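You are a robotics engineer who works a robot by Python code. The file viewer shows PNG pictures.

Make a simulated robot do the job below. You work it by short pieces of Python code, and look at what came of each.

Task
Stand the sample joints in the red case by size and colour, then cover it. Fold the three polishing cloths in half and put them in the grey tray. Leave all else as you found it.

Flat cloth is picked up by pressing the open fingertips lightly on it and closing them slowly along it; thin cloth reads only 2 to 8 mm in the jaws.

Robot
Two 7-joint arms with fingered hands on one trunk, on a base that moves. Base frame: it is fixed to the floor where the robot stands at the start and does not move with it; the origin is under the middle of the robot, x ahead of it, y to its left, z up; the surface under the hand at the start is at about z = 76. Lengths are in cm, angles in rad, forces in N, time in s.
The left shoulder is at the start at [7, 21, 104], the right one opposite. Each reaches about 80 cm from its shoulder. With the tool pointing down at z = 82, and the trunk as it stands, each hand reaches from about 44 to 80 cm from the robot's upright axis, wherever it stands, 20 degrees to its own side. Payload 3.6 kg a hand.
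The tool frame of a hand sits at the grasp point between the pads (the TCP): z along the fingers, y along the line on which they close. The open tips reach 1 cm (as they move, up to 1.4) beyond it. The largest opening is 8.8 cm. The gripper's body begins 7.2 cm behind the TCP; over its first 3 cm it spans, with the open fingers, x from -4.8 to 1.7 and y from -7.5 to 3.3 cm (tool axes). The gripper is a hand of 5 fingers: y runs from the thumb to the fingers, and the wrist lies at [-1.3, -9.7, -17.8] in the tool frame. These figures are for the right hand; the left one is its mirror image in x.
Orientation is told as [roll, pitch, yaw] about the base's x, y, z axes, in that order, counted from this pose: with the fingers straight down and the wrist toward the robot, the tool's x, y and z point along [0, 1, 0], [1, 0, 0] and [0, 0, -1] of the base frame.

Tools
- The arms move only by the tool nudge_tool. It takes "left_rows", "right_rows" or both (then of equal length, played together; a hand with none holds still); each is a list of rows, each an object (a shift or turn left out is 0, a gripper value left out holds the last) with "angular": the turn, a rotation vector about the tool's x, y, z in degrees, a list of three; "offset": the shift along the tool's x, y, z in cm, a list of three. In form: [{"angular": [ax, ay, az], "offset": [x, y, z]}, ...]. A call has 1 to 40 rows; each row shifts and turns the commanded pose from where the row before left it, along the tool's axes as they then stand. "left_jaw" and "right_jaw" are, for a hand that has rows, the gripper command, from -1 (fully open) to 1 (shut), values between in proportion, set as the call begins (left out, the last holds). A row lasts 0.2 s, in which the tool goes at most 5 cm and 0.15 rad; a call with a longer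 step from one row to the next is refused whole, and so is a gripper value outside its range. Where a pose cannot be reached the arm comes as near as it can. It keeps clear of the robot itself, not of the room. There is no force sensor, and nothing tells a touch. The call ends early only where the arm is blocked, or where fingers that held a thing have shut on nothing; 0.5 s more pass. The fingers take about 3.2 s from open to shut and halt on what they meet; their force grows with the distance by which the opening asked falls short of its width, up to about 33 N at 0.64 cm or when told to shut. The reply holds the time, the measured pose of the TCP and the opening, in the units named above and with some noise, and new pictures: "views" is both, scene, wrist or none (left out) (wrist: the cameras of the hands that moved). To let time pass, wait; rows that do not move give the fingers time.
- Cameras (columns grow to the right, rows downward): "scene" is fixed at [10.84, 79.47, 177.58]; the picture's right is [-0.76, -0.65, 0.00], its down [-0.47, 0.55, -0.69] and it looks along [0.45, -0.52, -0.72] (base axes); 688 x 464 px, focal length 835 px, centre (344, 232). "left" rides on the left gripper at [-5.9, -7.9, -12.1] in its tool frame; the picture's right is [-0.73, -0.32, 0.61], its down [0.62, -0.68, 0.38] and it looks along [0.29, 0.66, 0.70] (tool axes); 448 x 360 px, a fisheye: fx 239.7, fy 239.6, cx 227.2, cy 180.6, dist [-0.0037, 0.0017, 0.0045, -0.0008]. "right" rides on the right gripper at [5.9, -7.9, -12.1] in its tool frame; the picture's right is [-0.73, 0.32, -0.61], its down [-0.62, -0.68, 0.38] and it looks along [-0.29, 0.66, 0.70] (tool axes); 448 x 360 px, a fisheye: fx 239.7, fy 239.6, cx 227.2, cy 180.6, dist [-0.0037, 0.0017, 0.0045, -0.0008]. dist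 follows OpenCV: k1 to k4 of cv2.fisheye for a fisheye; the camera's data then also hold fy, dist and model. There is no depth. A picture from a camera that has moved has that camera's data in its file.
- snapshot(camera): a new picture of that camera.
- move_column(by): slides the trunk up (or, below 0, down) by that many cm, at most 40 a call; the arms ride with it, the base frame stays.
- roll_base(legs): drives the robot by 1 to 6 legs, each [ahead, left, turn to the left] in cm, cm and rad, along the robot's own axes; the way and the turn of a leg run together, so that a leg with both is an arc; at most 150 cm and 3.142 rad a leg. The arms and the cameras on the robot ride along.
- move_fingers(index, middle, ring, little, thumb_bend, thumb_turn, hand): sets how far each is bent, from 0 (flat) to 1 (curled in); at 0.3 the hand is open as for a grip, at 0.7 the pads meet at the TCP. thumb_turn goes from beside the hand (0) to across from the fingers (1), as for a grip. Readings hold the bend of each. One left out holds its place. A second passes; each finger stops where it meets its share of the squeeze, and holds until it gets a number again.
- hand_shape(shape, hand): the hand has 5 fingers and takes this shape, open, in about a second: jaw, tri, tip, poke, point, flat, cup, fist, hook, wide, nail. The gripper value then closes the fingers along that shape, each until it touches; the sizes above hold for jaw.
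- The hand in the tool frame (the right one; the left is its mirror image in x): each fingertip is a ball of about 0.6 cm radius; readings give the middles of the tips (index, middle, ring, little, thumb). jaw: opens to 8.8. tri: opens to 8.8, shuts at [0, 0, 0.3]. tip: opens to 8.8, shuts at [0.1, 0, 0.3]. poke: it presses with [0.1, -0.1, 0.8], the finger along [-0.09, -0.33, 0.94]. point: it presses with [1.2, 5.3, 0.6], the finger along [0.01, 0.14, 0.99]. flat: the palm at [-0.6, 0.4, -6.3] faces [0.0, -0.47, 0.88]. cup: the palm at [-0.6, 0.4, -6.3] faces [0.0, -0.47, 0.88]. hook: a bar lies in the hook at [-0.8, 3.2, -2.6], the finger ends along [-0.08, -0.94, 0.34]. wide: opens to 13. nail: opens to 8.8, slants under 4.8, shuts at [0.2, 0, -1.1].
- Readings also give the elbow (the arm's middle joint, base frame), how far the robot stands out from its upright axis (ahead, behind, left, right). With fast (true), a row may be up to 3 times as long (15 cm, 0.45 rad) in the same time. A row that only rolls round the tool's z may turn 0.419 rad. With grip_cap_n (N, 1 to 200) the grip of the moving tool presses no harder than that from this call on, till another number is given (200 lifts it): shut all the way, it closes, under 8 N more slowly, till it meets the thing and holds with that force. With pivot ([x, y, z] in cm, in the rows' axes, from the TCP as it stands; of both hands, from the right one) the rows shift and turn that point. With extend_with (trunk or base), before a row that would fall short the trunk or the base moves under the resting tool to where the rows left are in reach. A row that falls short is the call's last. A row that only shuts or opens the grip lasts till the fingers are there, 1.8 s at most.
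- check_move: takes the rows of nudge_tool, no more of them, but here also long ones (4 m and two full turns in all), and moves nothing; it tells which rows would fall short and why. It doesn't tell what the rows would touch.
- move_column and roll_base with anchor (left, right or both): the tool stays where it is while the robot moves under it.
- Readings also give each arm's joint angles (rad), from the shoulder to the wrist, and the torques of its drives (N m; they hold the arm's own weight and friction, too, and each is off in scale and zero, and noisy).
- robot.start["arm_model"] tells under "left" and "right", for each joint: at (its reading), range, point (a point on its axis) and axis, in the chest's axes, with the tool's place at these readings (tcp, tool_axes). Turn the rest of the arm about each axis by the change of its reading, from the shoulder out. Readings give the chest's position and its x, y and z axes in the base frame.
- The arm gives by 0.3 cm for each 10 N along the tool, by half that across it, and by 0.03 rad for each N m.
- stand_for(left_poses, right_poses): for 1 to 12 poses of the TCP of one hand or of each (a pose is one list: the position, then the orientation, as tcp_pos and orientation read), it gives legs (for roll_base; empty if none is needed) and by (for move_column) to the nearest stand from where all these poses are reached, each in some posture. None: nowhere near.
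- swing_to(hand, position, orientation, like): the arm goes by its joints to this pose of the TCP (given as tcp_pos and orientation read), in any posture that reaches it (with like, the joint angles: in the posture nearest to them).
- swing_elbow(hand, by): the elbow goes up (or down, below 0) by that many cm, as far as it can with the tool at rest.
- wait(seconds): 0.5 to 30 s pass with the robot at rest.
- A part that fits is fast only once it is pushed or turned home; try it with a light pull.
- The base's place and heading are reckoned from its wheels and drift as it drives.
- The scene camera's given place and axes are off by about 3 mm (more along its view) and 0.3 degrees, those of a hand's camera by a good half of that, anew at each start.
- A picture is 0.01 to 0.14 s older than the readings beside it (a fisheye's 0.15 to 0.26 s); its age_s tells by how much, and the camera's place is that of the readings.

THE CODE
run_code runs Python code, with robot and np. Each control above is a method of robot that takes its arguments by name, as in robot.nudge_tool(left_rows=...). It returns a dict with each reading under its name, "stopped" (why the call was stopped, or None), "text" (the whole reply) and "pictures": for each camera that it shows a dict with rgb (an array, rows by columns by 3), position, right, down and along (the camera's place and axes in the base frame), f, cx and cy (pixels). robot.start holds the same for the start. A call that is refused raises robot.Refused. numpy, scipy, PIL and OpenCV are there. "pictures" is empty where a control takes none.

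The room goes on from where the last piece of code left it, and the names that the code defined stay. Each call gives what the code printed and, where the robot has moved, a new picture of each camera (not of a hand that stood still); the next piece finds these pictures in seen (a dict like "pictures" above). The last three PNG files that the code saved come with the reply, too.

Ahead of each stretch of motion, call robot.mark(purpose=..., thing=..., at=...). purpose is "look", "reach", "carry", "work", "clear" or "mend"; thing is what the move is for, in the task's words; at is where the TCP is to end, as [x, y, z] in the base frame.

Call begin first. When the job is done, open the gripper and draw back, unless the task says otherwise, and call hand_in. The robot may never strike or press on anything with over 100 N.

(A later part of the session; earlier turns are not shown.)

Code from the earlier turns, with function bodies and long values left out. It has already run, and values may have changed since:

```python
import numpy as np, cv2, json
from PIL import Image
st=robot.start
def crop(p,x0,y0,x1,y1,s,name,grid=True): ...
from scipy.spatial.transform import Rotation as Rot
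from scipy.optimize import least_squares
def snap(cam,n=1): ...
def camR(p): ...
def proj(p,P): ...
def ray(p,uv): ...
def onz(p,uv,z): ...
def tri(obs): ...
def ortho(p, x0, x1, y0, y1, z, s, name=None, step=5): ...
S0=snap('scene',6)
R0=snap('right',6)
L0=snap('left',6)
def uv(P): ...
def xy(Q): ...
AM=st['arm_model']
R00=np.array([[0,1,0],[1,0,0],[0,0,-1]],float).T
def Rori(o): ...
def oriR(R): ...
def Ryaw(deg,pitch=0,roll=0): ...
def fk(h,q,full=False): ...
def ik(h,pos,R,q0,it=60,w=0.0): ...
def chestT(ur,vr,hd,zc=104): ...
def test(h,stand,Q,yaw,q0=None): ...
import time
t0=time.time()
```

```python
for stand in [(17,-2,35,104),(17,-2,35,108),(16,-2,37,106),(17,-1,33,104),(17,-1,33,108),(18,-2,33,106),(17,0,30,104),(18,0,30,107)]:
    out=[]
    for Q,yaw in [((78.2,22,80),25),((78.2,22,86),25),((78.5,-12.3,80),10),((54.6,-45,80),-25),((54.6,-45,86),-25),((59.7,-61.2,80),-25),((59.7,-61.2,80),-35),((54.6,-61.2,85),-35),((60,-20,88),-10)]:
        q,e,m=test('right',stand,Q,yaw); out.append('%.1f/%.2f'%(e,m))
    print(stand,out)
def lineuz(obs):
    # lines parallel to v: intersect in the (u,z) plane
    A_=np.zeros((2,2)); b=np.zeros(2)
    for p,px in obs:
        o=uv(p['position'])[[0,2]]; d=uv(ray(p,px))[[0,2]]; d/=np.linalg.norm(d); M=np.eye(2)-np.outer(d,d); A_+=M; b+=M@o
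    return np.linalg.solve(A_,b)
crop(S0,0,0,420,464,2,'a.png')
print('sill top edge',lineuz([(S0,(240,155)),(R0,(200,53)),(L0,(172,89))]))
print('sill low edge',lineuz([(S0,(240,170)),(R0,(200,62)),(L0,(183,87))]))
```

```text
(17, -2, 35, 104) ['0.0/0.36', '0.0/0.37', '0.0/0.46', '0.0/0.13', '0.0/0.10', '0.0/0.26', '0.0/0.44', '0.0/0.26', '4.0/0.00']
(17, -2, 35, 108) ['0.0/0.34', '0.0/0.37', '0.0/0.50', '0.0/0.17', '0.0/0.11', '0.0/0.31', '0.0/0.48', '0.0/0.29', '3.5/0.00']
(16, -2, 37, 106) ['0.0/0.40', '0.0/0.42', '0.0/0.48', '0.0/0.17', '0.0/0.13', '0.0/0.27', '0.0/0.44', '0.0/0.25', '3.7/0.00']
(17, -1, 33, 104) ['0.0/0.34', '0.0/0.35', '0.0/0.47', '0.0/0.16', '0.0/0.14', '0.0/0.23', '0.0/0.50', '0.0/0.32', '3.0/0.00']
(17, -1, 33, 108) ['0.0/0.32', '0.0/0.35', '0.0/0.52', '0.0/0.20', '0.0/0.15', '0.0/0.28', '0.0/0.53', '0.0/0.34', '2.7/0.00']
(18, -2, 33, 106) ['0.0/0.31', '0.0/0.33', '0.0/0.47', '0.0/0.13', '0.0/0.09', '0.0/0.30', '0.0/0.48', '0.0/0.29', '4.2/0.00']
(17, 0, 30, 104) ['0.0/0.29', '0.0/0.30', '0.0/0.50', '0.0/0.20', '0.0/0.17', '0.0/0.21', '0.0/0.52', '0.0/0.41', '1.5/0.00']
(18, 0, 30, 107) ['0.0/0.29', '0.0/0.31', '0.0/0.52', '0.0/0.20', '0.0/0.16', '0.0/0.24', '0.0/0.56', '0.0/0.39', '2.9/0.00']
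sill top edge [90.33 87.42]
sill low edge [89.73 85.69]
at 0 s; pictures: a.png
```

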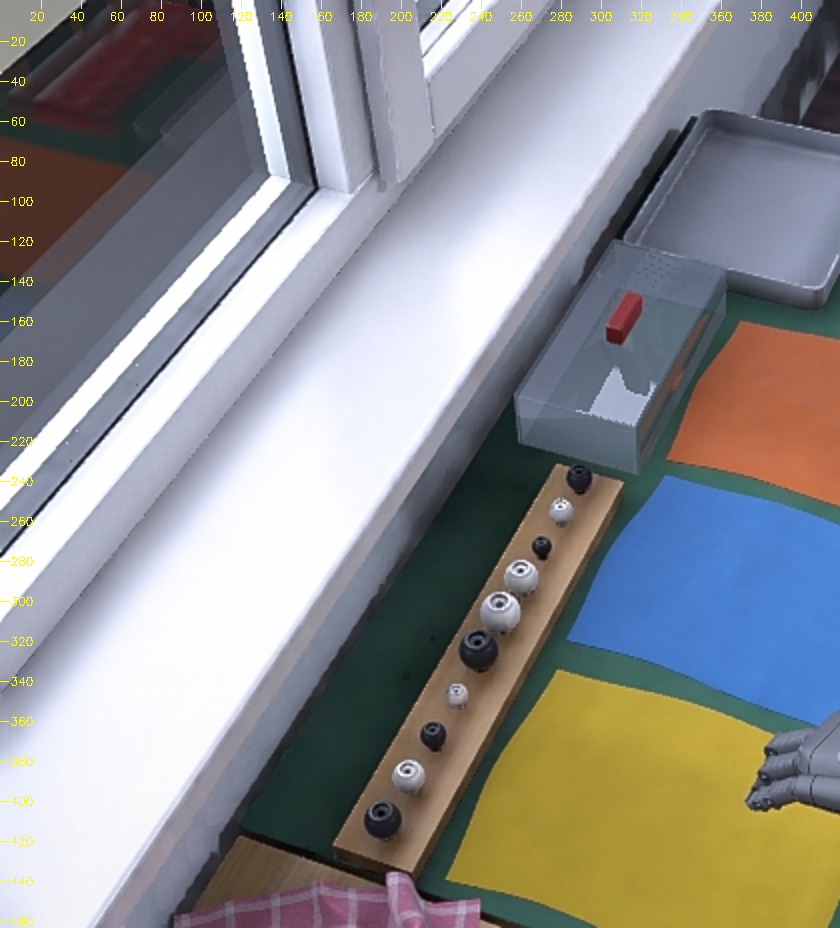

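```python
def leg_to(cur,tgt):
    x,y,h=cur; X,Y,H=tgt; th=H-h
    d=Rot.from_euler('z',-h).as_matrix()[:2,:2]@np.array([X-x,Y-y])
    V=np.eye(2) if abs(th)<1e-4 else np.array([[np.sin(th),-(1-np.cos(th))],[1-np.cos(th),np.sin(th)]])/th
    a=np.linalg.solve(V,d); return [float(a[0]),float(a[1]),float(th)]
tg=xy([16.5,-0.5,0])
leg=leg_to(st['robot x, y, heading'],(tg[0],tg[1],np.radians(32))); print(leg,tg)
robot.mark(purpose='reach',thing='the sample joints on the rack',at=[61.4,29.1,102.5])
r=robot.roll_base(legs=[leg]); print(r['text']); last=r
```

```text
[16.69659407445224, 0.6036838757805201, 0.5575053606381855] [15.68  5.17  0.  ]
clock: 2.3
left_tcp_pos: [27.84, 53.6, 94.83]
left_orientation: [-0.003, 0.002, 0.565]
left_width: 8.79
left_shape: jaw
left_bend: [0.3, 0.3, 0.3, 0.3, 0.3, 0.97]
left_fingertips: [[-0.5, 4.9, 0.21], [0.96, 4.99, 0.39], [2.31, 5.0, 0.03], [3.61, 4.87, -1.58], [-0.03, -4.94, 0.14]]
left_joint angles: [-1.098, 1.367, 1.531, 2.454, 1.431, -1.41, 0.691]
left_joint torques: [2.83, 4.82, 4.41, -1.08, -0.28, 0.32, 0.07]
left_elbow: [-8.4, 51.0, 102.3]
right_tcp_pos: [61.32, 29.38, 102.51]
right_orientation: [-0.002, 0.004, 0.564]
right_width: 8.79
right_shape: jaw
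right_bend: [0.3, 0.3, 0.3, 0.3, 0.3, 0.97]
right_fingertips: [[0.47, 4.84, 0.18], [-0.9, 5.01, 0.25], [-2.3, 4.97, 0.05], [-3.65, 4.78, -1.6], [0.04, -5.03, 0.1]]
right_joint angles: [2.361, 0.422, -1.99, 1.817, -1.525, 1.192, -1.784]
right_joint torques: [8.8, -0.32, 4.62, -4.45, -0.47, -0.17, 0.02]
right_elbow: [56.3, -6.1, 123.8]
trunk travel left (down, up): [-57.6, 36.4]
robot x, y, heading: [15.55, 5.02, 0.565]
stands out: [58.0, 27.0, 58.0, 38.0]
chest position: [15.87, 5.41, 103.96]
chest axes: [[0.845, 0.5348, -0.0023], [-0.5348, 0.845, -0.0014], [0.0012, 0.0025, 1.0]]
at 2 s; pictures: scene, right, left
```

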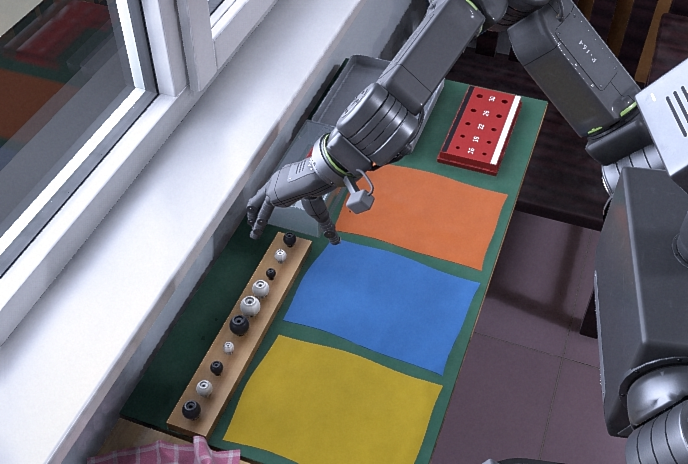

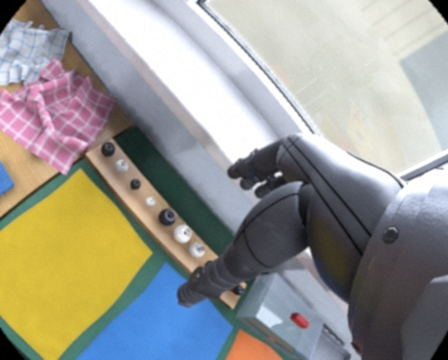

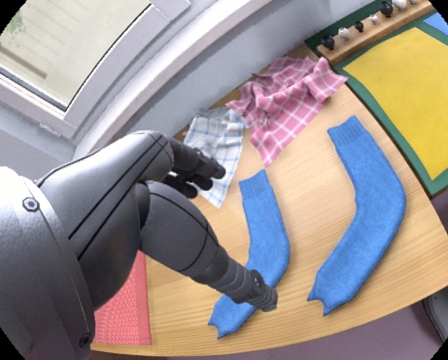

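```python
S1=snap('scene',12); R1=snap('right',10); L1=snap('left',4)
c=xy([57,-54,78])
def orthoT(p,u0,u1,v0,v1,z,s,name=None,step=5,gam=1.0):
    H=int((u1-u0)*s); W=int((v1-v0)*s)
    U,V=np.meshgrid(u1-(np.arange(H)+.5)/s,v1-(np.arange(W)+.5)/s,indexing='ij')
    px=proj(p,xy(np.stack([U,V,np.full_like(U,z)],-1))).astype(np.float32)
    a=cv2.remap(p['rgb'],px[...,0],px[...,1],cv2.INTER_CUBIC)
    if name:
        b=(255*(a/255.)**gam).astype(np.uint8)
        for x in np.arange(np.ceil(u0/step)*step,u1,step):
            r=int((u1-x)*s); cv2.line(b,(0,r),(10,r),(255,255,0),1); cv2.putText(b,'%g'%x,(12,r+4),0,0.4,(255,255,0),1)
            for y in np.arange(np.ceil(v0/step)*step,v1,step):
                cv2.circle(b,(int((v1-y)*s),r),1,(255,255,0),-1)
        for y in np.arange(np.ceil(v0/step)*step,v1,step):
            c=int((v1-y)*s); cv2.line(b,(c,0),(c,10),(255,255,0),1); cv2.putText(b,'%g'%y,(c-10,22),0,0.4,(255,255,0),1)
        Image.fromarray(b).save(name)
    return a
orthoT(S1,49,65,-68,-39,78.2,36,'a.png')
crop(R1,85,125,265,305,6,'b.png')
ortho_=orthoT(S1,42,92,-70,28,76,13,'c.png')
```

```text
at 2 s; pictures: a.png, b.png, c.png
```

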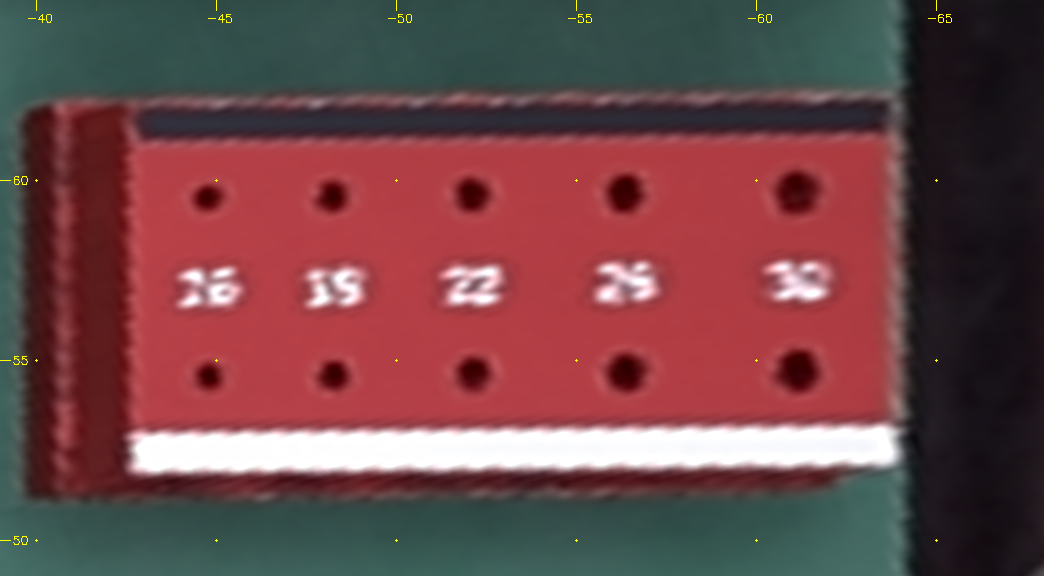

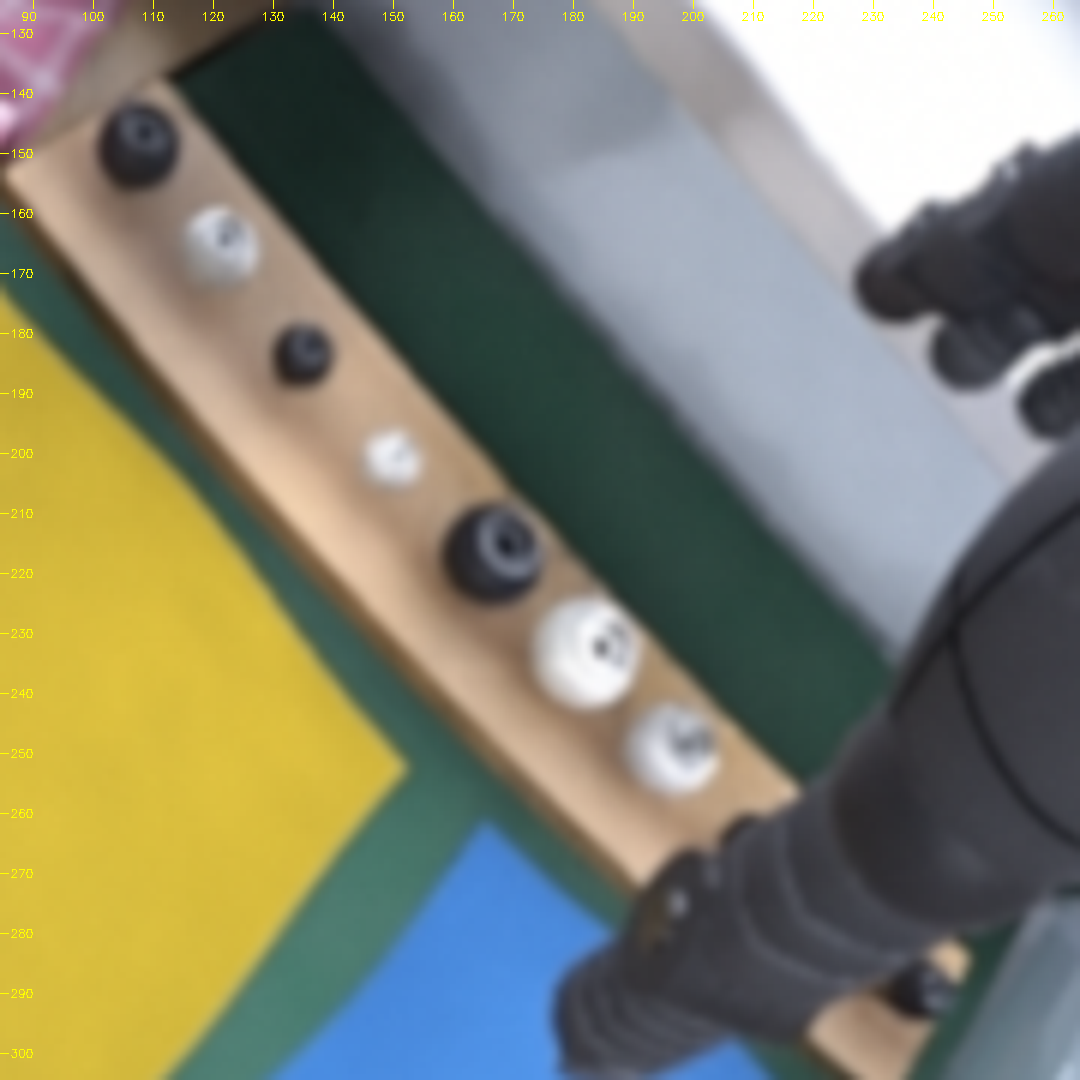

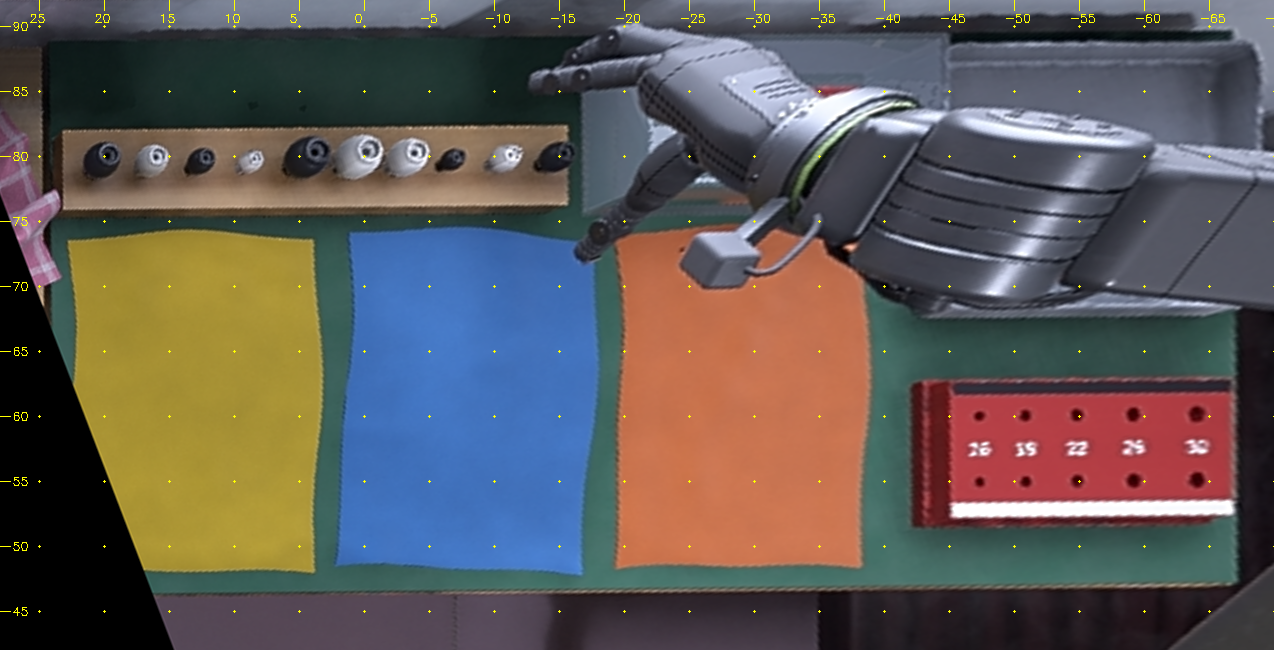

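```python
from scipy.ndimage import map_coordinates, gaussian_filter, gaussian_filter1d
def basis(d):
    a=np.cross(d,[0,0,1.]); a/=np.linalg.norm(a); b=np.cross(a,d); return a,b   # a: right, b: up
def samp(img,px):
    return np.stack([map_coordinates(img[...,c],[px[...,1],px[...,0]],order=3,mode='nearest') for c in range(3)],-1)
def fit_ball(p,X0,r0,win=2.5,skip=None,iters=3,ret=False,fixr=False):
    img=p['rgb'].astype(float); o=p['position']; d=X0-o; D=np.linalg.norm(d); d=d/D; al=np.arcsin(r0/D)
    ph=np.radians(np.arange(0,360,5.))
    keep=np.ones(len(ph),bool)
    for lo,hi in (skip or []): keep&=~(((np.degrees(ph)-lo)%360)<=((hi-lo)%360))
    ph=ph[keep]
    for it in range(iters):
        a,b=basis(d); w=(win if it==0 else min(win,2.0))
        t=np.arange(-w-1,w+1.01,0.1); ang=al+t/p['f']
        dirs=np.cos(ang)[None,:,None]*d+np.sin(ang)[None,:,None]*(np.cos(ph)[:,None,None]*a+np.sin(ph)[:,None,None]*b)
        px=proj(p,o+dirs*10); v=samp(img,px)
        g=np.linalg.norm(gaussian_filter1d(v,5,axis=1,order=1,mode='nearest'),axis=-1)[:,10:-10]
        j=g.argmax(1); ok=(j>0)&(j<g.shape[1]-1); gm=g.max(1)
        E=dirs[np.arange(len(ph)),j+10][ok]; wt=np.minimum(1,gm[ok]/np.median(gm[ok]))
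        def res(x):
            dd=d+(x[0]*a+x[1]*b)/p['f']; dd/=np.linalg.norm(dd)
            return wt*(np.arccos(E@dd)-al-(0 if fixr else x[2])/p['f'])*p['f']
        s=least_squares(res,[0,0,0],loss='cauchy',f_scale=0.25)
        d=d+(s.x[0]*a+s.x[1]*b)/p['f']; d/=np.linalg.norm(d); al+=0 if fixr else s.x[2]/p['f']
    c=proj(p,o+d*10)
    out=dict(c=c,al=al,d=d,rpx=al*p['f'],mad=np.median(np.abs(s.fun)),n=int((np.abs(s.fun)<0.5).sum()),edge=proj(p,o+E*10))
    return out
def circ(p,d,al,n=72):
    a,b=basis(d); ph=np.linspace(0,2*np.pi,n)
    return proj(p,p['position']+10*(np.cos(al)*d+np.sin(al)*(np.cos(ph)[:,None]*a+np.sin(ph)[:,None]*b)))
def view(p,c,h,s,name=None,lines=(),dots=(),gam=1.0):
    x0=int(c[0]-h); y0=int(c[1]-h)
    a=np.array(Image.fromarray(p['rgb']).crop((x0,y0,x0+2*h,y0+2*h)).resize((2*h*s,2*h*s),Image.BICUBIC))
    a=(255*(a/255.)**gam).astype(np.uint8)
    T=lambda q:(((np.asarray(q)-[x0,y0]+0.5)*s-0.5)*16).round().astype(np.int32)
    for L in lines:
        col=(0,255,0)
        if isinstance(L,tuple): L,col=L
        cv2.polylines(a,[T(L)],False,col,1,cv2.LINE_AA,4)
    for q in dots: cv2.circle(a,tuple(int(z) for z in T(q)),24,(255,255,0),-1,cv2.LINE_AA,4)
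    if name: Image.fromarray(a).save(name)
    return a
spx=[(289,238.3),(279.8,254.3),(270.2,272),(259.8,287.5),(249.5,305.3),(238.8,324.3),(228,346.5),(216,366.5),(203.7,387.5),(190.8,409)]
size=[2.2,1.9,1.6,2.6,3.0,3.0,1.6,1.9,2.2,2.6]
col='BWBWWBWBWB'
FS=[];ims=[]
for i in range(10):
    X=onz(S1,spx[i],78.1+size[i]/2); f=fit_ball(S1,X,size[i]/2,skip=[(60,120),(245,295)]); FS.append(f)
    D=np.linalg.norm(X-S1['position']); print(i+1,col[i],f['c'],'dia %.2f'%(2*D*np.sin(f['al'])),f['mad'].round(2),f['n'],uv(onz(S1,f['c'],78.1+size[i]/2)))
    ims.append(view(S1,f['c'],14,8,lines=[circ(S1,f['d'],f['al'])],gam=0.7))
Image.fromarray(np.vstack([np.hstack(ims[:5]),np.hstack(ims[5:])])).save('a.png')
r=robot.snapshot(camera='right'); print(r.keys())
```

```text
1 B [289.14 238.45] dia 2.09 0.03 42 [ 78.58 -12.11  79.2 ]
2 W [280.07 254.74] dia 1.79 0.16 40 [78.57 -8.46 79.05]
3 B [270.4  272.68] dia 1.53 0.07 49 [78.51 -4.6  78.9 ]
4 W [260.13 288.39] dia 2.63 0.1 41 [78.46 -0.77 79.4 ]
5 W [249.71 305.76] dia 3.01 0.08 43 [78.41  3.   79.6 ]
6 B [238.84 324.91] dia 2.83 0.1 44 [78.36  6.81 79.6 ]
7 W [228.83 346.68] dia 1.36 0.15 34 [78.29 10.41 78.9 ]
8 B [216.17 367.  ] dia 1.82 0.08 48 [78.33 14.29 79.05]
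9 W [203.87 387.91] dia 2.22 0.09 42 [78.28 18.08 79.2 ]
10 B [190.93 409.58] dia 2.47 0.11 37 [78.24 21.88 79.4 ]
dict_keys(['stopped', 'text', 'taken', 'pictures'])
at 2 s; pictures: a.png
```

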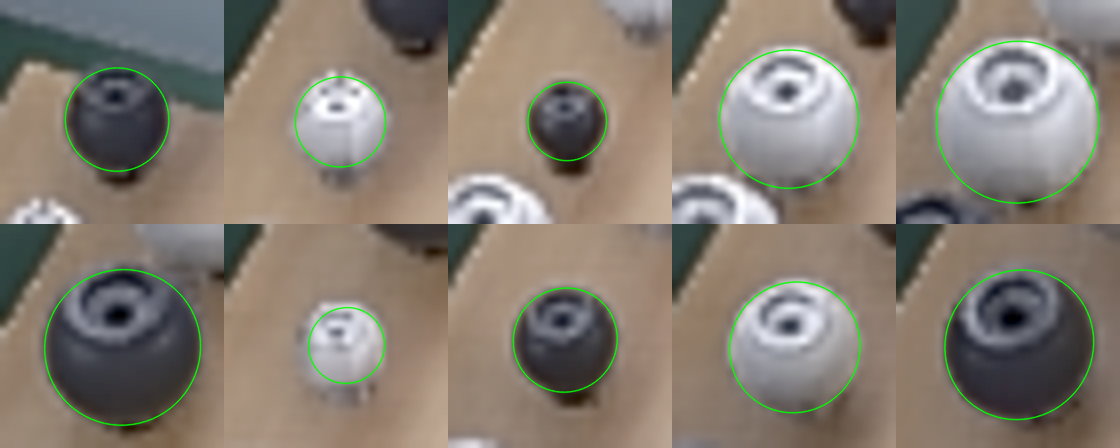

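```python
def chroma(p):
    q=dict(p); a=p['rgb'].astype(float)
    c=(a[...,0]-a[...,2])/(a[...,0]+a[...,2]+30)
    q['rgb']=np.repeat((c*400)[...,None],3,-1); return q
def diffc(p):
    q=dict(p); a=p['rgb'].astype(float)
    q['rgb']=np.repeat((a[...,0]-a[...,2])[...,None],3,-1); return q
FS=[];ims=[]
for i in range(10):
    X=onz(S1,spx[i],78.1+size[i]/2); f=fit_ball(chroma(S1) if col[i]=='W' else S1,X,size[i]/2,skip=[(60,120),(245,295)]); FS.append(f)
    D=np.linalg.norm(X-S1['position']); print(i+1,col[i],f['c'],'dia %.2f'%(2*D*np.sin(f['al'])),f['mad'].round(2),f['n'],uv(onz(S1,f['c'],78.1+size[i]/2)))
rpx={9:(107.3,148.3),8:(121,165),7:(134.7,183.3),6:(149.7,200.7),5:(166.5,216.5),4:(182,233),3:(196.3,249)}
FR1={}
for i,px in rpx.items():
    X=onz(R1,px,78.1+size[i]/2); f=fit_ball(chroma(R1) if col[i]=='W' else R1,X,size[i]/2); FR1[i]=f
    D=np.linalg.norm(X-R1['position']); Xt,rr=tri([(S1,FS[i]['c']),(R1,f['c'])])
    print(i+1,col[i],f['c'],'dia %.2f'%(2*D*np.sin(f['al'])),f['mad'].round(2),f['n'],uv(onz(R1,f['c'],78.1+size[i]/2)),uv(Xt),rr)
    ims.append(view(R1,f['c'],14,8,lines=[circ(R1,f['d'],f['al'])],gam=0.7))
Image.fromarray(np.hstack(ims)).save('a.png')
for h in ('right','left'):
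    p=st['pictures'][h]; Rt=Rori(st[h+'_orientation']); print(h,Rt.T@(p['position']-np.array(st[h+'_tcp_pos'])),(Rt.T@camR(p)).T.round(4).tolist())
print(last['right_tcp_pos'],last['right_orientation'])
ps=[robot.snapshot(camera='right')['pictures']['right'] for i in range(6)]
print(np.array([p['position'] for p in ps])); print([p['along'].tolist() for p in ps])
```

```text
1 B [289.14 238.45] dia 2.09 0.03 42 [ 78.58 -12.11  79.2 ]
2 W [280.11 254.94] dia 1.96 0.09 49 [78.55 -8.43 79.05]
3 B [270.4  272.68] dia 1.53 0.07 49 [78.51 -4.6  78.9 ]
4 W [260.21 288.12] dia 2.69 0.09 43 [78.47 -0.82 79.4 ]
5 W [249.81 305.41] dia 3.09 0.1 45 [78.42  2.93 79.6 ]
6 B [238.84 324.91] dia 2.83 0.1 44 [78.36  6.81 79.6 ]
7 W [228.21 346.89] dia 1.63 0.1 47 [78.35 10.47 78.9 ]
8 B [216.17 367.  ] dia 1.82 0.08 48 [78.33 14.29 79.05]
9 W [203.79 387.59] dia 2.26 0.1 47 [78.32 18.04 79.2 ]
10 B [190.93 409.58] dia 2.47 0.11 37 [78.24 21.88 79.4 ]
10 B [107.58 149.  ] dia 2.40 0.09 72 [77.57 22.15 79.4 ] [77.81 22.09 79.61] [array([1.9, 1.4]), array([ 1.6, -1. ])]
9 W [121.14 165.75] dia 2.25 0.2 61 [77.72 18.46 79.2 ] [77.85 18.36 79.58] [array([1.7, 1.3]), array([ 1.5, -0.9])]
8 B [134.99 183.84] dia 1.72 0.09 72 [77.66 14.62 79.05] [77.89 14.57 79.29] [array([1.8, 1.5]), array([ 1.6, -1. ])]
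7 W [149.83 201.06] dia 1.66 0.1 72 [77.76 10.85 78.9 ] [77.91 10.8  79.22] [array([1.5, 1.3]), array([ 1.5, -0.9])]
6 B [166.74 216.9 ] dia 2.85 0.11 54 [77.79  7.05 79.6 ] [78.05  6.99 79.68] [array([1.3, 1.2]), array([ 1.4, -0.8])]
5 W [182.33 233.41] dia 3.19 0.12 56 [77.85  3.25 79.6 ] [78.08  3.19 79.75] [array([1.3, 1.3]), array([ 1.4, -0.8])]
4 W [196.29 249.47] dia 2.65 0.19 63 [77.78 -0.47 79.4 ] [78.11 -0.59 79.44] [array([1.5, 1.6]), array([ 1.7, -0.9])]
right [  5.85  -7.86 -12.04] [[-0.7267, 0.3226, -0.6065], [-0.6237, -0.6799, 0.3857], [-0.2879, 0.6585, 0.6953]]
left [ -5.75  -7.82 -12.08] [[-0.7251, -0.3215, 0.609], [0.6236, -0.6818, 0.3826], [0.2922, 0.6572, 0.6948]]
[61.32, 29.38, 102.51] [-0.002, 0.004, 0.564]
[[ 51.55  30.12 114.59]
 [ 51.55  30.12 114.59]
 [ 51.55  30.12 114.59]
 [ 51.55  30.12 114.59]
 [ 51.55  30.12 114.59]
 [ 51.55  30.12 114.59]]
[[0.7096, 0.1064, -0.6965], [0.7096, 0.1064, -0.6965], [0.7096, 0.1064, -0.6965], [0.7096, 0.1064, -0.6965], [0.7096, 0.1064, -0.6965], [0.7096, 0.1064, -0.6965]]
at 2 s; pictures: a.png
```

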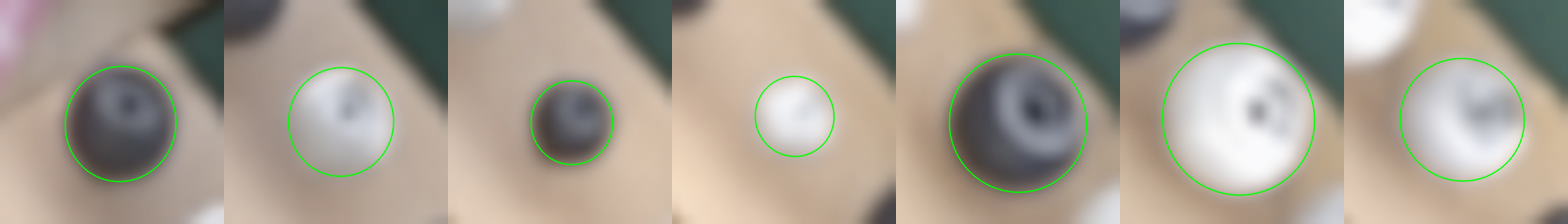

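```python
from scipy.spatial.transform import Slerp
CMD={h:[np.array(last[h+'_tcp_pos'],float),Ryaw(np.degrees(0.565))] for h in ('left','right')}
def TR(yaw,pitch=0,roll=0): return Ryaw(20+yaw,pitch,roll)
def plan(h,wps,vmax=4.5,wmax=0.13,acc=1.5,blend=4.0,vend=None,n=None):
    P=[CMD[h][0]]+[np.asarray(w[0],float) for w in wps]
    Rs=[CMD[h][1]]
    for w in wps: Rs.append(w[1] if len(w)>1 and w[1] is not None else Rs[-1])
    Rq=Rot.from_matrix(np.array(Rs)); K=vmax/wmax
    seg=[max(np.linalg.norm(P[i+1]-P[i]),K*(Rq[i].inv()*Rq[i+1]).magnitude(),1e-6) for i in range(len(P)-1)]
    S=np.r_[0,np.cumsum(seg)]; rv=(Rq*Rq[0].inv()).as_rotvec()
    X=np.hstack([np.array(P),rv*K])
    pts=[X[0]]
    for i in range(1,len(X)-1):
        b=wps[i-1][2] if len(wps[i-1])>2 else blend
        b1=min(b,seg[i-1]*(0.5 if i>1 else 0.8)); b2=min(b,seg[i]*(0.5 if i<len(X)-2 else 0.8))
        a=X[i]+(X[i-1]-X[i])*b1/seg[i-1]; c=X[i]+(X[i+1]-X[i])*b2/seg[i]
        for t in np.linspace(0,1,15): pts.append((1-t)**2*a+2*t*(1-t)*X[i]+t*t*c)
    pts.append(X[-1]); pts=np.array(pts)
    d=np.diff(pts,axis=0); L=np.r_[0,np.cumsum(np.maximum(np.linalg.norm(d[:,:3],axis=1),np.linalg.norm(d[:,3:],axis=1))+1e-9)]
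    tot=L[-1]; a2=acc if vend is None else vend
    def prof(N):
        i=np.arange(N); return np.minimum(vmax,np.minimum(acc*(i+0.7),a2*(N-i-0.3)))
    N=1
    while prof(N).sum()<tot: N+=1
    if n: N=max(N,n)
    v=prof(N); s=np.cumsum(v)/v.sum()*tot
    Y=np.stack([np.interp(s,L,pts[:,k]) for k in range(6)],-1)
    return [(y[:3],(Rot.from_rotvec(y[3:]/K)*Rq[0]).as_matrix()) for y in Y]
def torows(h,poses):
    p,R=CMD[h]; rows=[]
    for P,Q in poses:
        rows.append({'offset':[float(z) for z in R.T@(P-p)],'angular':[float(z) for z in Rot.from_matrix(R.T@Q).as_rotvec(degrees=True)]}); p,R=P,Q
    return rows
def jawv(w,full=8.8): return float(np.clip(1-2*w/full,-1,1))
def meas(h,r=None):
    r=r or last; return np.array(r[h+'_tcp_pos']),Rori(r[h+'_orientation'])
def rep(h,r=None):
    r=r or last; p,R=meas(h,r)
    print(h,'t',r['clock'],'stop',r['stopped'],'uv',uv(p),'err',uv(p-CMD[h][0]),'rot err',Rot.from_matrix(R@CMD[h][1].T).as_rotvec(degrees=True),'w',r[h+'_width'],'chest z',r['chest position'][2])
    print('   tips',r[h+'_fingertips'],'q',r[h+'_joint angles'],'tau',r[h+'_joint torques'])
def run(poses,jaw=None,**kw):
    global last
    a={}
    for h,ps in poses.items():
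        a[h+'_rows']=torows(h,ps)
        if jaw is not None and (not isinstance(jaw,dict) or h in jaw): a[h+'_jaw']=jaw[h] if isinstance(jaw,dict) else jaw
    last=robot.nudge_tool(**a,**kw)
    for h,ps in poses.items():
        CMD[h]=[ps[-1][0].copy(),ps[-1][1].copy()]; rep(h)
    if last['stopped']: print(last['text'])
    return last
def go(h,wps,jaw=None,cap=None,**kw):
    k={} if cap is None else {'grip_cap_n':cap}
    return run({h:plan(h,wps,**kw)},jaw,**k)
def hold(h,n=1,jaw=None,cap=None):
    k={} if cap is None else {'grip_cap_n':cap}
    return run({h:[tuple(CMD[h])]*n},jaw,**k)
def chk(h,wps,**kw):
    r=robot.check_move(**{h+'_rows':torows(h,plan(h,wps,**kw))}); print(r['text'])
def mark(pu,th,at): robot.mark(purpose=pu,thing=th,at=[float(z) for z in at])
tgt=xy([77.9,-0.5,84.0])
chk('right',[(tgt,TR(10))])
chk('right',[(tgt,TR(10)),(xy([77.9,-0.5,80]),None),(xy([77.9,-0.5,86]),None),(xy([54.6,-56.4,86]),TR(-30)),(xy([54.6,-56.4,80]),None)])
mark('reach','white 26 sample joint',tgt)
last=robot.hand_shape(shape='tri',hand='right'); rep('right'); print(last['right_bend'])
go('right',[(tgt,TR(10))],jaw=jawv(4.6))
print(last['right_bend'])
```

```text
every row is in reach
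right fingertips at the last pose, as now bent (base frame): [[77.3, 28.8, 83.9], [78.1, 27.7, 83.8], [78.8, 26.5, 84.1], [79.2, 25.2, 85.7], [69.0, 23.5, 84.0]]
every row is in reach
right fingertips at the last pose, as now bent (base frame): [[75.4, -34.9, 79.9], [75.2, -36.3, 79.8], [75.0, -37.7, 80.1], [74.5, -38.9, 81.7], [65.5, -33.7, 80.0]]
right t 3.2 stop None uv [ 67.62   6.58 102.55] err [-0.05 -0.06  0.04] rot err [-0.06  0.1  -0.06] w 8.64 chest z 103.97
   tips [[0.76, 4.82, 0.23], [-0.7, 4.95, 0.29], [-2.09, -0.67, -4.08], [-3.07, -0.77, -4.78], [0.04, -5.03, 0.1]] q [2.361, 0.424, -1.99, 1.819, -1.525, 1.192, -1.784] tau [8.68, -1.13, 4.96, -4.91, -0.44, -0.21, 0.02]
[0.31, 0.3, 0.91, 0.92, 0.3, 0.97]
right t 6.0 stop None uv [77.8  -0.67 84.13] err [-0.1  -0.17  0.13] rot err [-0.19  0.09  0.02] w 4.51 chest z 103.99
   tips [[0.76, 2.86, 0.27], [-0.63, 2.89, 0.26], [-2.08, -0.56, -4.69], [-3.07, -0.67, -5.22], [0.01, -2.9, 0.2]] q [1.969, 0.555, -2.182, 1.717, -1.972, 0.922, -1.737] tau [11.58, -1.59, 5.94, -2.64, -0.29, -0.12, 0.02]
[0.49, 0.49, 0.95, 0.96, 0.5, 1.0]
at 6 s; pictures: scene, right
```

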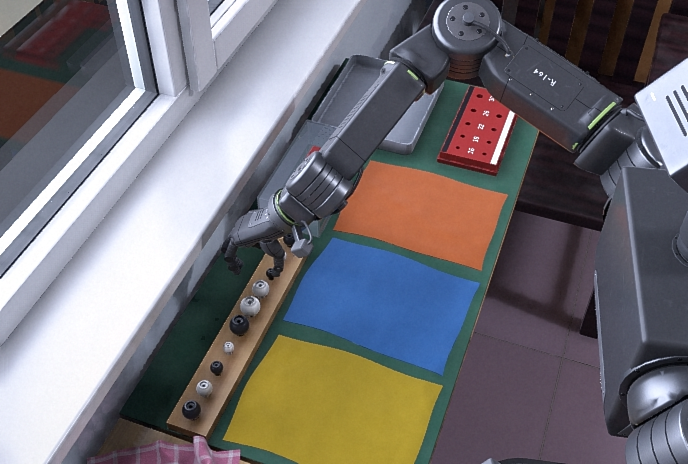

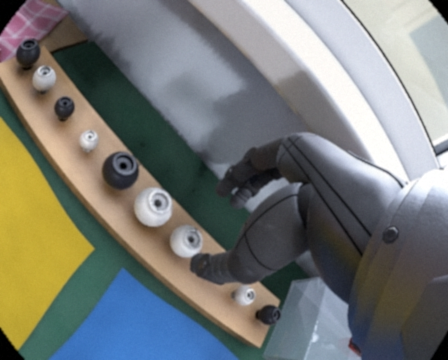

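```python
R2=snap('right',8)
BALL=[onz(S1,FS[i]['c'],78.1+size[i]/2)+xy([-0.5,0.25,0]) for i in range(10)]
def fitb(p,i,X,**k):
    return fit_ball(chroma(p) if col[i]=='W' else p,X,size[i]/2,**k)
FR2={};ims=[]
for i in [9,8,7,6,5,4,3,1,0]:
    f=fitb(R2,i,BALL[i],win=4); FR2[i]=f
    X=onz(R2,f['c'],78.1+size[i]/2); D=np.linalg.norm(X-R2['position'])
    print(i+1,col[i],f['c'],'dia %.2f'%(2*D*np.sin(f['al'])),f['mad'].round(2),f['n'],uv(X), (uv(tri([(R1,FR1[i]['c']),(R2,f['c'])])[0]) if i in FR1 else ''))
    ims.append(view(R2,f['c'],28,4,lines=[circ(R2,f['d'],f['al'])],gam=0.8))
ims.append(ims[-1]*0)
Image.fromarray(np.vstack([np.hstack(ims[:5]),np.hstack(ims[5:])])).save('a.png')
def sph(p,X,r):
    d=X-p['position']; D=np.linalg.norm(d); return circ(p,d/D,np.arcsin(r/D))
def tips(h,r=None):
    r=r or last; p,R=meas(h,r); return p+np.array(r[h+'_fingertips'])@R.T
view(R2,(205,220),70,7,'b.png',lines=[sph(R2,t,0.6) for t in tips('right')[[0,1,4]]],gam=0.7)
p,R=meas('right'); print(R.T@(R2['position']-p),(R.T@camR(R2)).T.round(4).tolist())
```

```text
10 B [27.69 52.85] dia 2.48 0.1 62 [77.58 22.06 79.4 ] [77.64 22.2  79.27]
9 W [43.75 77.65] dia 2.32 0.1 63 [77.65 18.29 79.2 ] [77.8  18.5  78.98]
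8 B [ 63.96 107.21] dia 1.81 0.09 61 [77.66 14.4  79.05] [77.88 14.67 78.61]
7 W [ 88.49 139.72] dia 1.63 0.18 62 [77.7  10.59 78.9 ] [78.05 10.85 78.27]
6 B [120.02 170.19] dia 2.91 0.13 60 [77.76  6.78 79.6 ] [78.28  6.95 78.66]
5 W [153.04 206.86] dia 3.09 0.19 64 [77.74  2.94 79.6 ] [78.75  2.87 77.81]
4 W [185.89 241.15] dia 2.68 0.16 69 [77.79 -0.85 79.4 ] [81.81 -2.9  71.8 ]
2 W [243.3  293.62] dia 2.22 0.38 33 [77.98 -8.31 79.05] 
1 B [269.11 314.45] dia 2.08 0.11 61 [ 77.95 -12.21  79.2 ] 
[  5.84  -7.89 -12.06] [[-0.7264, 0.3219, -0.6072], [-0.6233, -0.6809, 0.3846], [-0.2897, 0.6578, 0.6952]]
at 6 s; pictures: a.png, b.png
```

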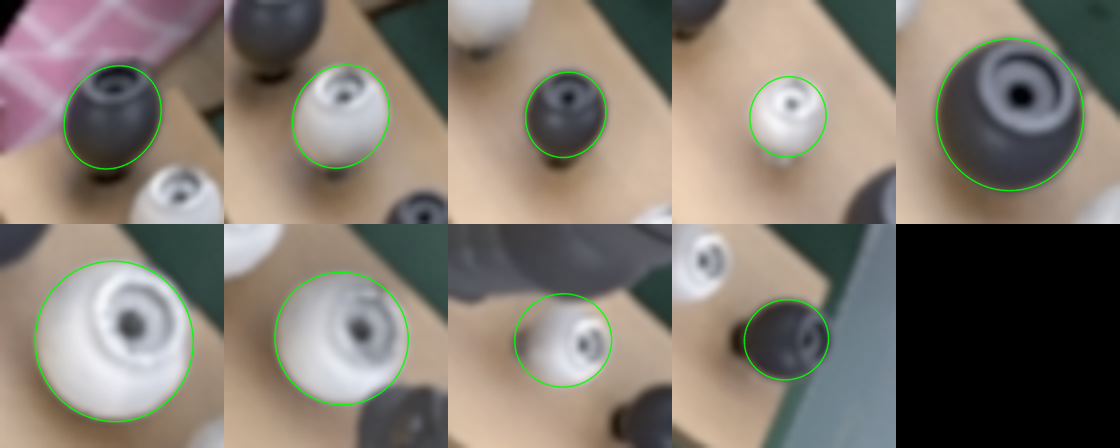

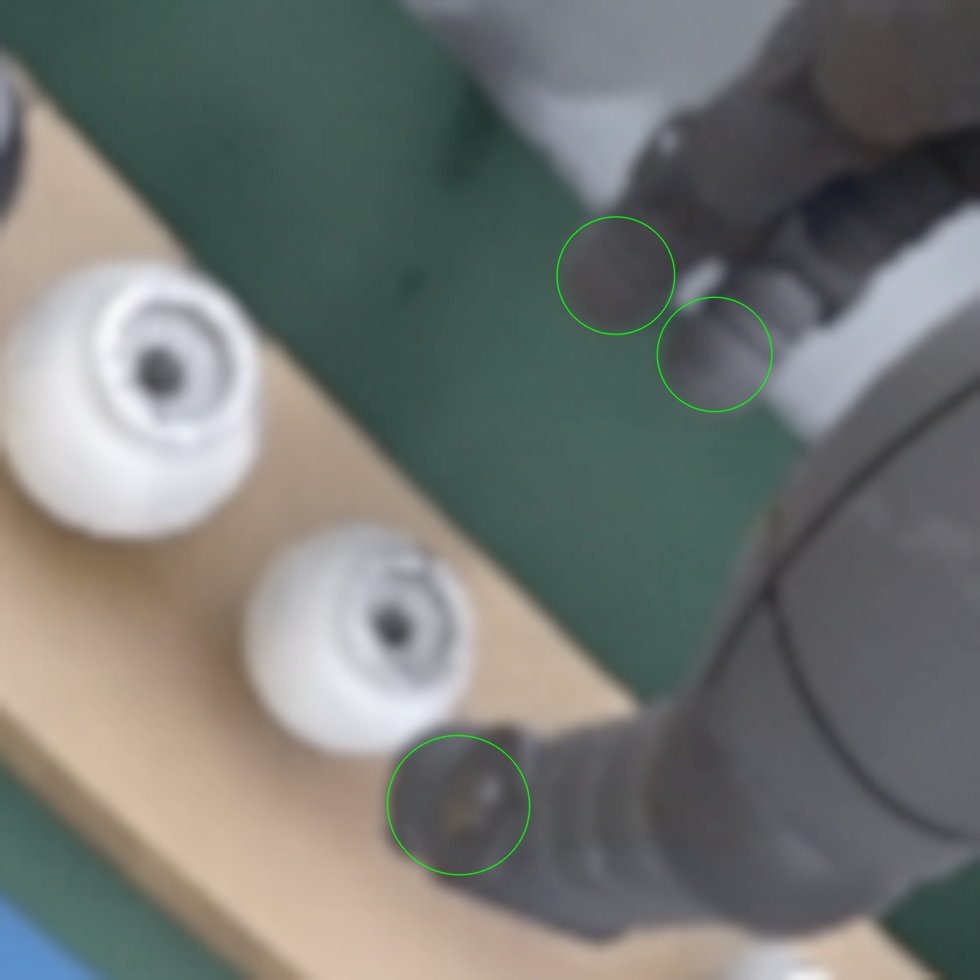

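```python
MT=np.array([5.85,-7.87,-12.05]); MR=np.array([[-0.7266,0.3222,-0.6069],[-0.6235,-0.6804,0.3851],[-0.2888,0.6582,0.6952]]).T
u_,s_,vt_=np.linalg.svd(MR); MR=u_@vt_
def toolof(p):
    R=camR(p)@MR.T; return p['position']-R@MT,R
def corr(p,x):
    # x: shift (cam axes) and turn (cam axes, deg)
    q=dict(p); R=camR(p); q['position']=p['position']+R@x[:3]
    R=R@Rot.from_rotvec(x[3:6],degrees=True).as_matrix(); q['right'],q['down'],q['along']=R.T; return q
def odo(p,x,c=np.array([15.55,5.02,0])):
    q=dict(p); Rz=Rot.from_euler('z',x[2],degrees=True).as_matrix()
    q['position']=Rz@(p['position']-c)+c+[x[0],x[1],0]
    for k in ('right','down','along'): q[k]=Rz@p[k]
    return q
OBS=[]  # (image name, point name, pixel, sigma)
IMG={'S':S1,'R0':R0,'R1':R1,'R2':R2}
for i in range(10): OBS.append(('S','b%d'%i,FS[i]['c'],0.2))
for i,f in FR1.items(): OBS.append(('R1','b%d'%i,f['c'],0.25))
for i,f in FR2.items():
    if i!=1: OBS.append(('R2','b%d'%i,f['c'],0.3))
for i in range(9):
    X=onz(S1,FS[i]['c'],78.1+size[i]/2)
    f=fitb(R0,i,X,win=3); OBS.append(('R0','b%d'%i,f['c'],0.4))
PT={'b%d'%i:BALL[i].copy() for i in range(10)}
def BA(verbose=True,cons=None):
    global CR,CS,OD,PT,PN
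    pn=sorted({o[1] for o in OBS}); im=sorted({o[0] for o in OBS if o[0]!='S'})
    x0=np.r_[np.zeros(15),np.zeros(6*len(im)),np.concatenate([PT[k] for k in pn])]
    grp={k:[o for o in OBS if o[0]==k] for k in im+['S']}
    G={k:([pn.index(o[1]) for o in v],np.array([o[2] for o in v]),np.array([o[3] for o in v])) for k,v in grp.items()}
    def cams(x):
        C={'S':odo(corr(IMG['S'],x[6:12]),x[12:15])}
        for j,k in enumerate(im):
            c=corr(IMG[k],x[:6]+x[15+6*j:21+6*j]); C[k]=odo(c,x[12:15]) if k=='R0' else c
        return C
    def res(x,show=False):
        P=x[15+6*len(im):].reshape(-1,3); C=cams(x); r=[]
        for k,(ix,px,sg) in G.items():
            e=proj(C[k],P[ix])-px; r.append((e/sg[:,None]).ravel())
            if show: print(k,'rms %.2f'%np.sqrt((e**2).mean()),'max %.2f'%np.abs(e).max(),pn[ix[np.abs(e).max(1).argmax()]])
        r.append(x[:15]/[.12,.12,.15,.15,.15,.15,.3,.3,.5,.3,.3,.3,.5,.5,.5])
        r.append((x[15:15+6*len(im)].reshape(-1,6)/[.05,.05,.05,.1,.1,.1]).ravel())
        D=dict(zip(pn,P))
        zb=np.array([D['b%d'%i][2]-size[i]/2 for i in range(10)]); r.append((zb-zb.mean())/0.05)
        if cons: r.append(cons(D))
        return np.concatenate(r)
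    s=least_squares(res,x0,loss='soft_l1',f_scale=2); x=s.x
    CR,CS,OD=x[:6],x[6:12],x[12:15]; PT.update(dict(zip(pn,x[15+6*len(im):].reshape(-1,3))))
    if verbose:
        res(x,True); print('CR',CR,'CS',CS,'OD',OD)
        cov=np.linalg.inv(s.jac.T@s.jac); sd=np.sqrt(np.diag(cov))[15+6*len(im):].reshape(-1,3)
        for k,e in zip(pn,sd): print(k,uv(PT[k]),e)
    return cams(x)
C=BA()
```

```text
R0 rms 0.29 max 0.78 b3
R1 rms 0.18 max 0.36 b3
R2 rms 0.11 max 0.23 b4
S rms 0.09 max 0.25 b5
CR [-0.02 -0.01 -0.02 -0.14  0.12 -0.06] CS [ 0.12 -0.03  0.08  0.04  0.29 -0.  ] OD [-0.09  0.16  0.18]
b0 [ 77.86 -12.08  79.33] [0.18 0.16 0.18]
b1 [77.8  -8.38 79.18] [0.18 0.16 0.18]
b2 [77.77 -4.57 79.02] [0.18 0.15 0.18]
b3 [77.71 -0.77 79.54] [0.17 0.14 0.18]
b4 [77.67  2.98 79.75] [0.17 0.14 0.18]
b5 [77.67  6.78 79.69] [0.16 0.14 0.18]
b6 [77.6  10.54 79.06] [0.16 0.14 0.17]
b7 [77.58 14.32 79.17] [0.16 0.14 0.17]
b8 [77.55 18.11 79.38] [0.16 0.15 0.17]
b9 [77.5  21.88 79.51] [0.16 0.15 0.17]
at 6 s; pictures: none, as the robot has not moved
```

```python
def gripT(X,R,r):
    off=np.array([0.05,(r+0.6-np.sqrt((r+0.6)**2-0.49))/2,0.25])
    return X-R@off
err=meas('right')[0]-CMD['right'][0]
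T=gripT(PT['b3'],TR(10),1.3)
mark('reach','white 26 sample joint',T)
go('right',[(T-err*0.7,TR(10))],acc=1.0,vend=0.6)
print('miss',uv(meas('right')[0]-T))
R3=snap('right',6); S3=snap('scene',6)
c=corr(R3,CR)
view(R3,(215,225),60,8,'a.png',lines=[sph(c,t,0.6) for t in tips('right')[[0,1,4]]]+[sph(c,PT['b%d'%i],size[i]/2) for i in (2,3,4)],gam=0.7)
cs=odo(corr(S3,CS),OD)
view(S3,(262,280),40,12,'b.png',lines=[sph(cs,t,0.6) for t in tips('right')[[0,1,4]]],gam=0.7)
```

```text
right t 7.3 stop None uv [77.61 -0.87 79.79] err [-0.11 -0.15  0.09] rot err [-0.19  0.09 -0.09] w 4.51 chest z 103.99
   tips [[0.76, 2.86, 0.27], [-0.63, 2.89, 0.26], [-2.08, -0.56, -4.69], [-3.07, -0.67, -5.22], [0.01, -2.9, 0.2]] q [1.881, 0.546, -2.204, 1.709, -2.087, 0.887, -1.655] tau [11.12, -2.37, 5.78, -2.69, -0.48, -0.14, -0.02]
miss [-0.04 -0.03 -0.  ]
at 7 s; pictures: scene, right, a.png, b.png
```

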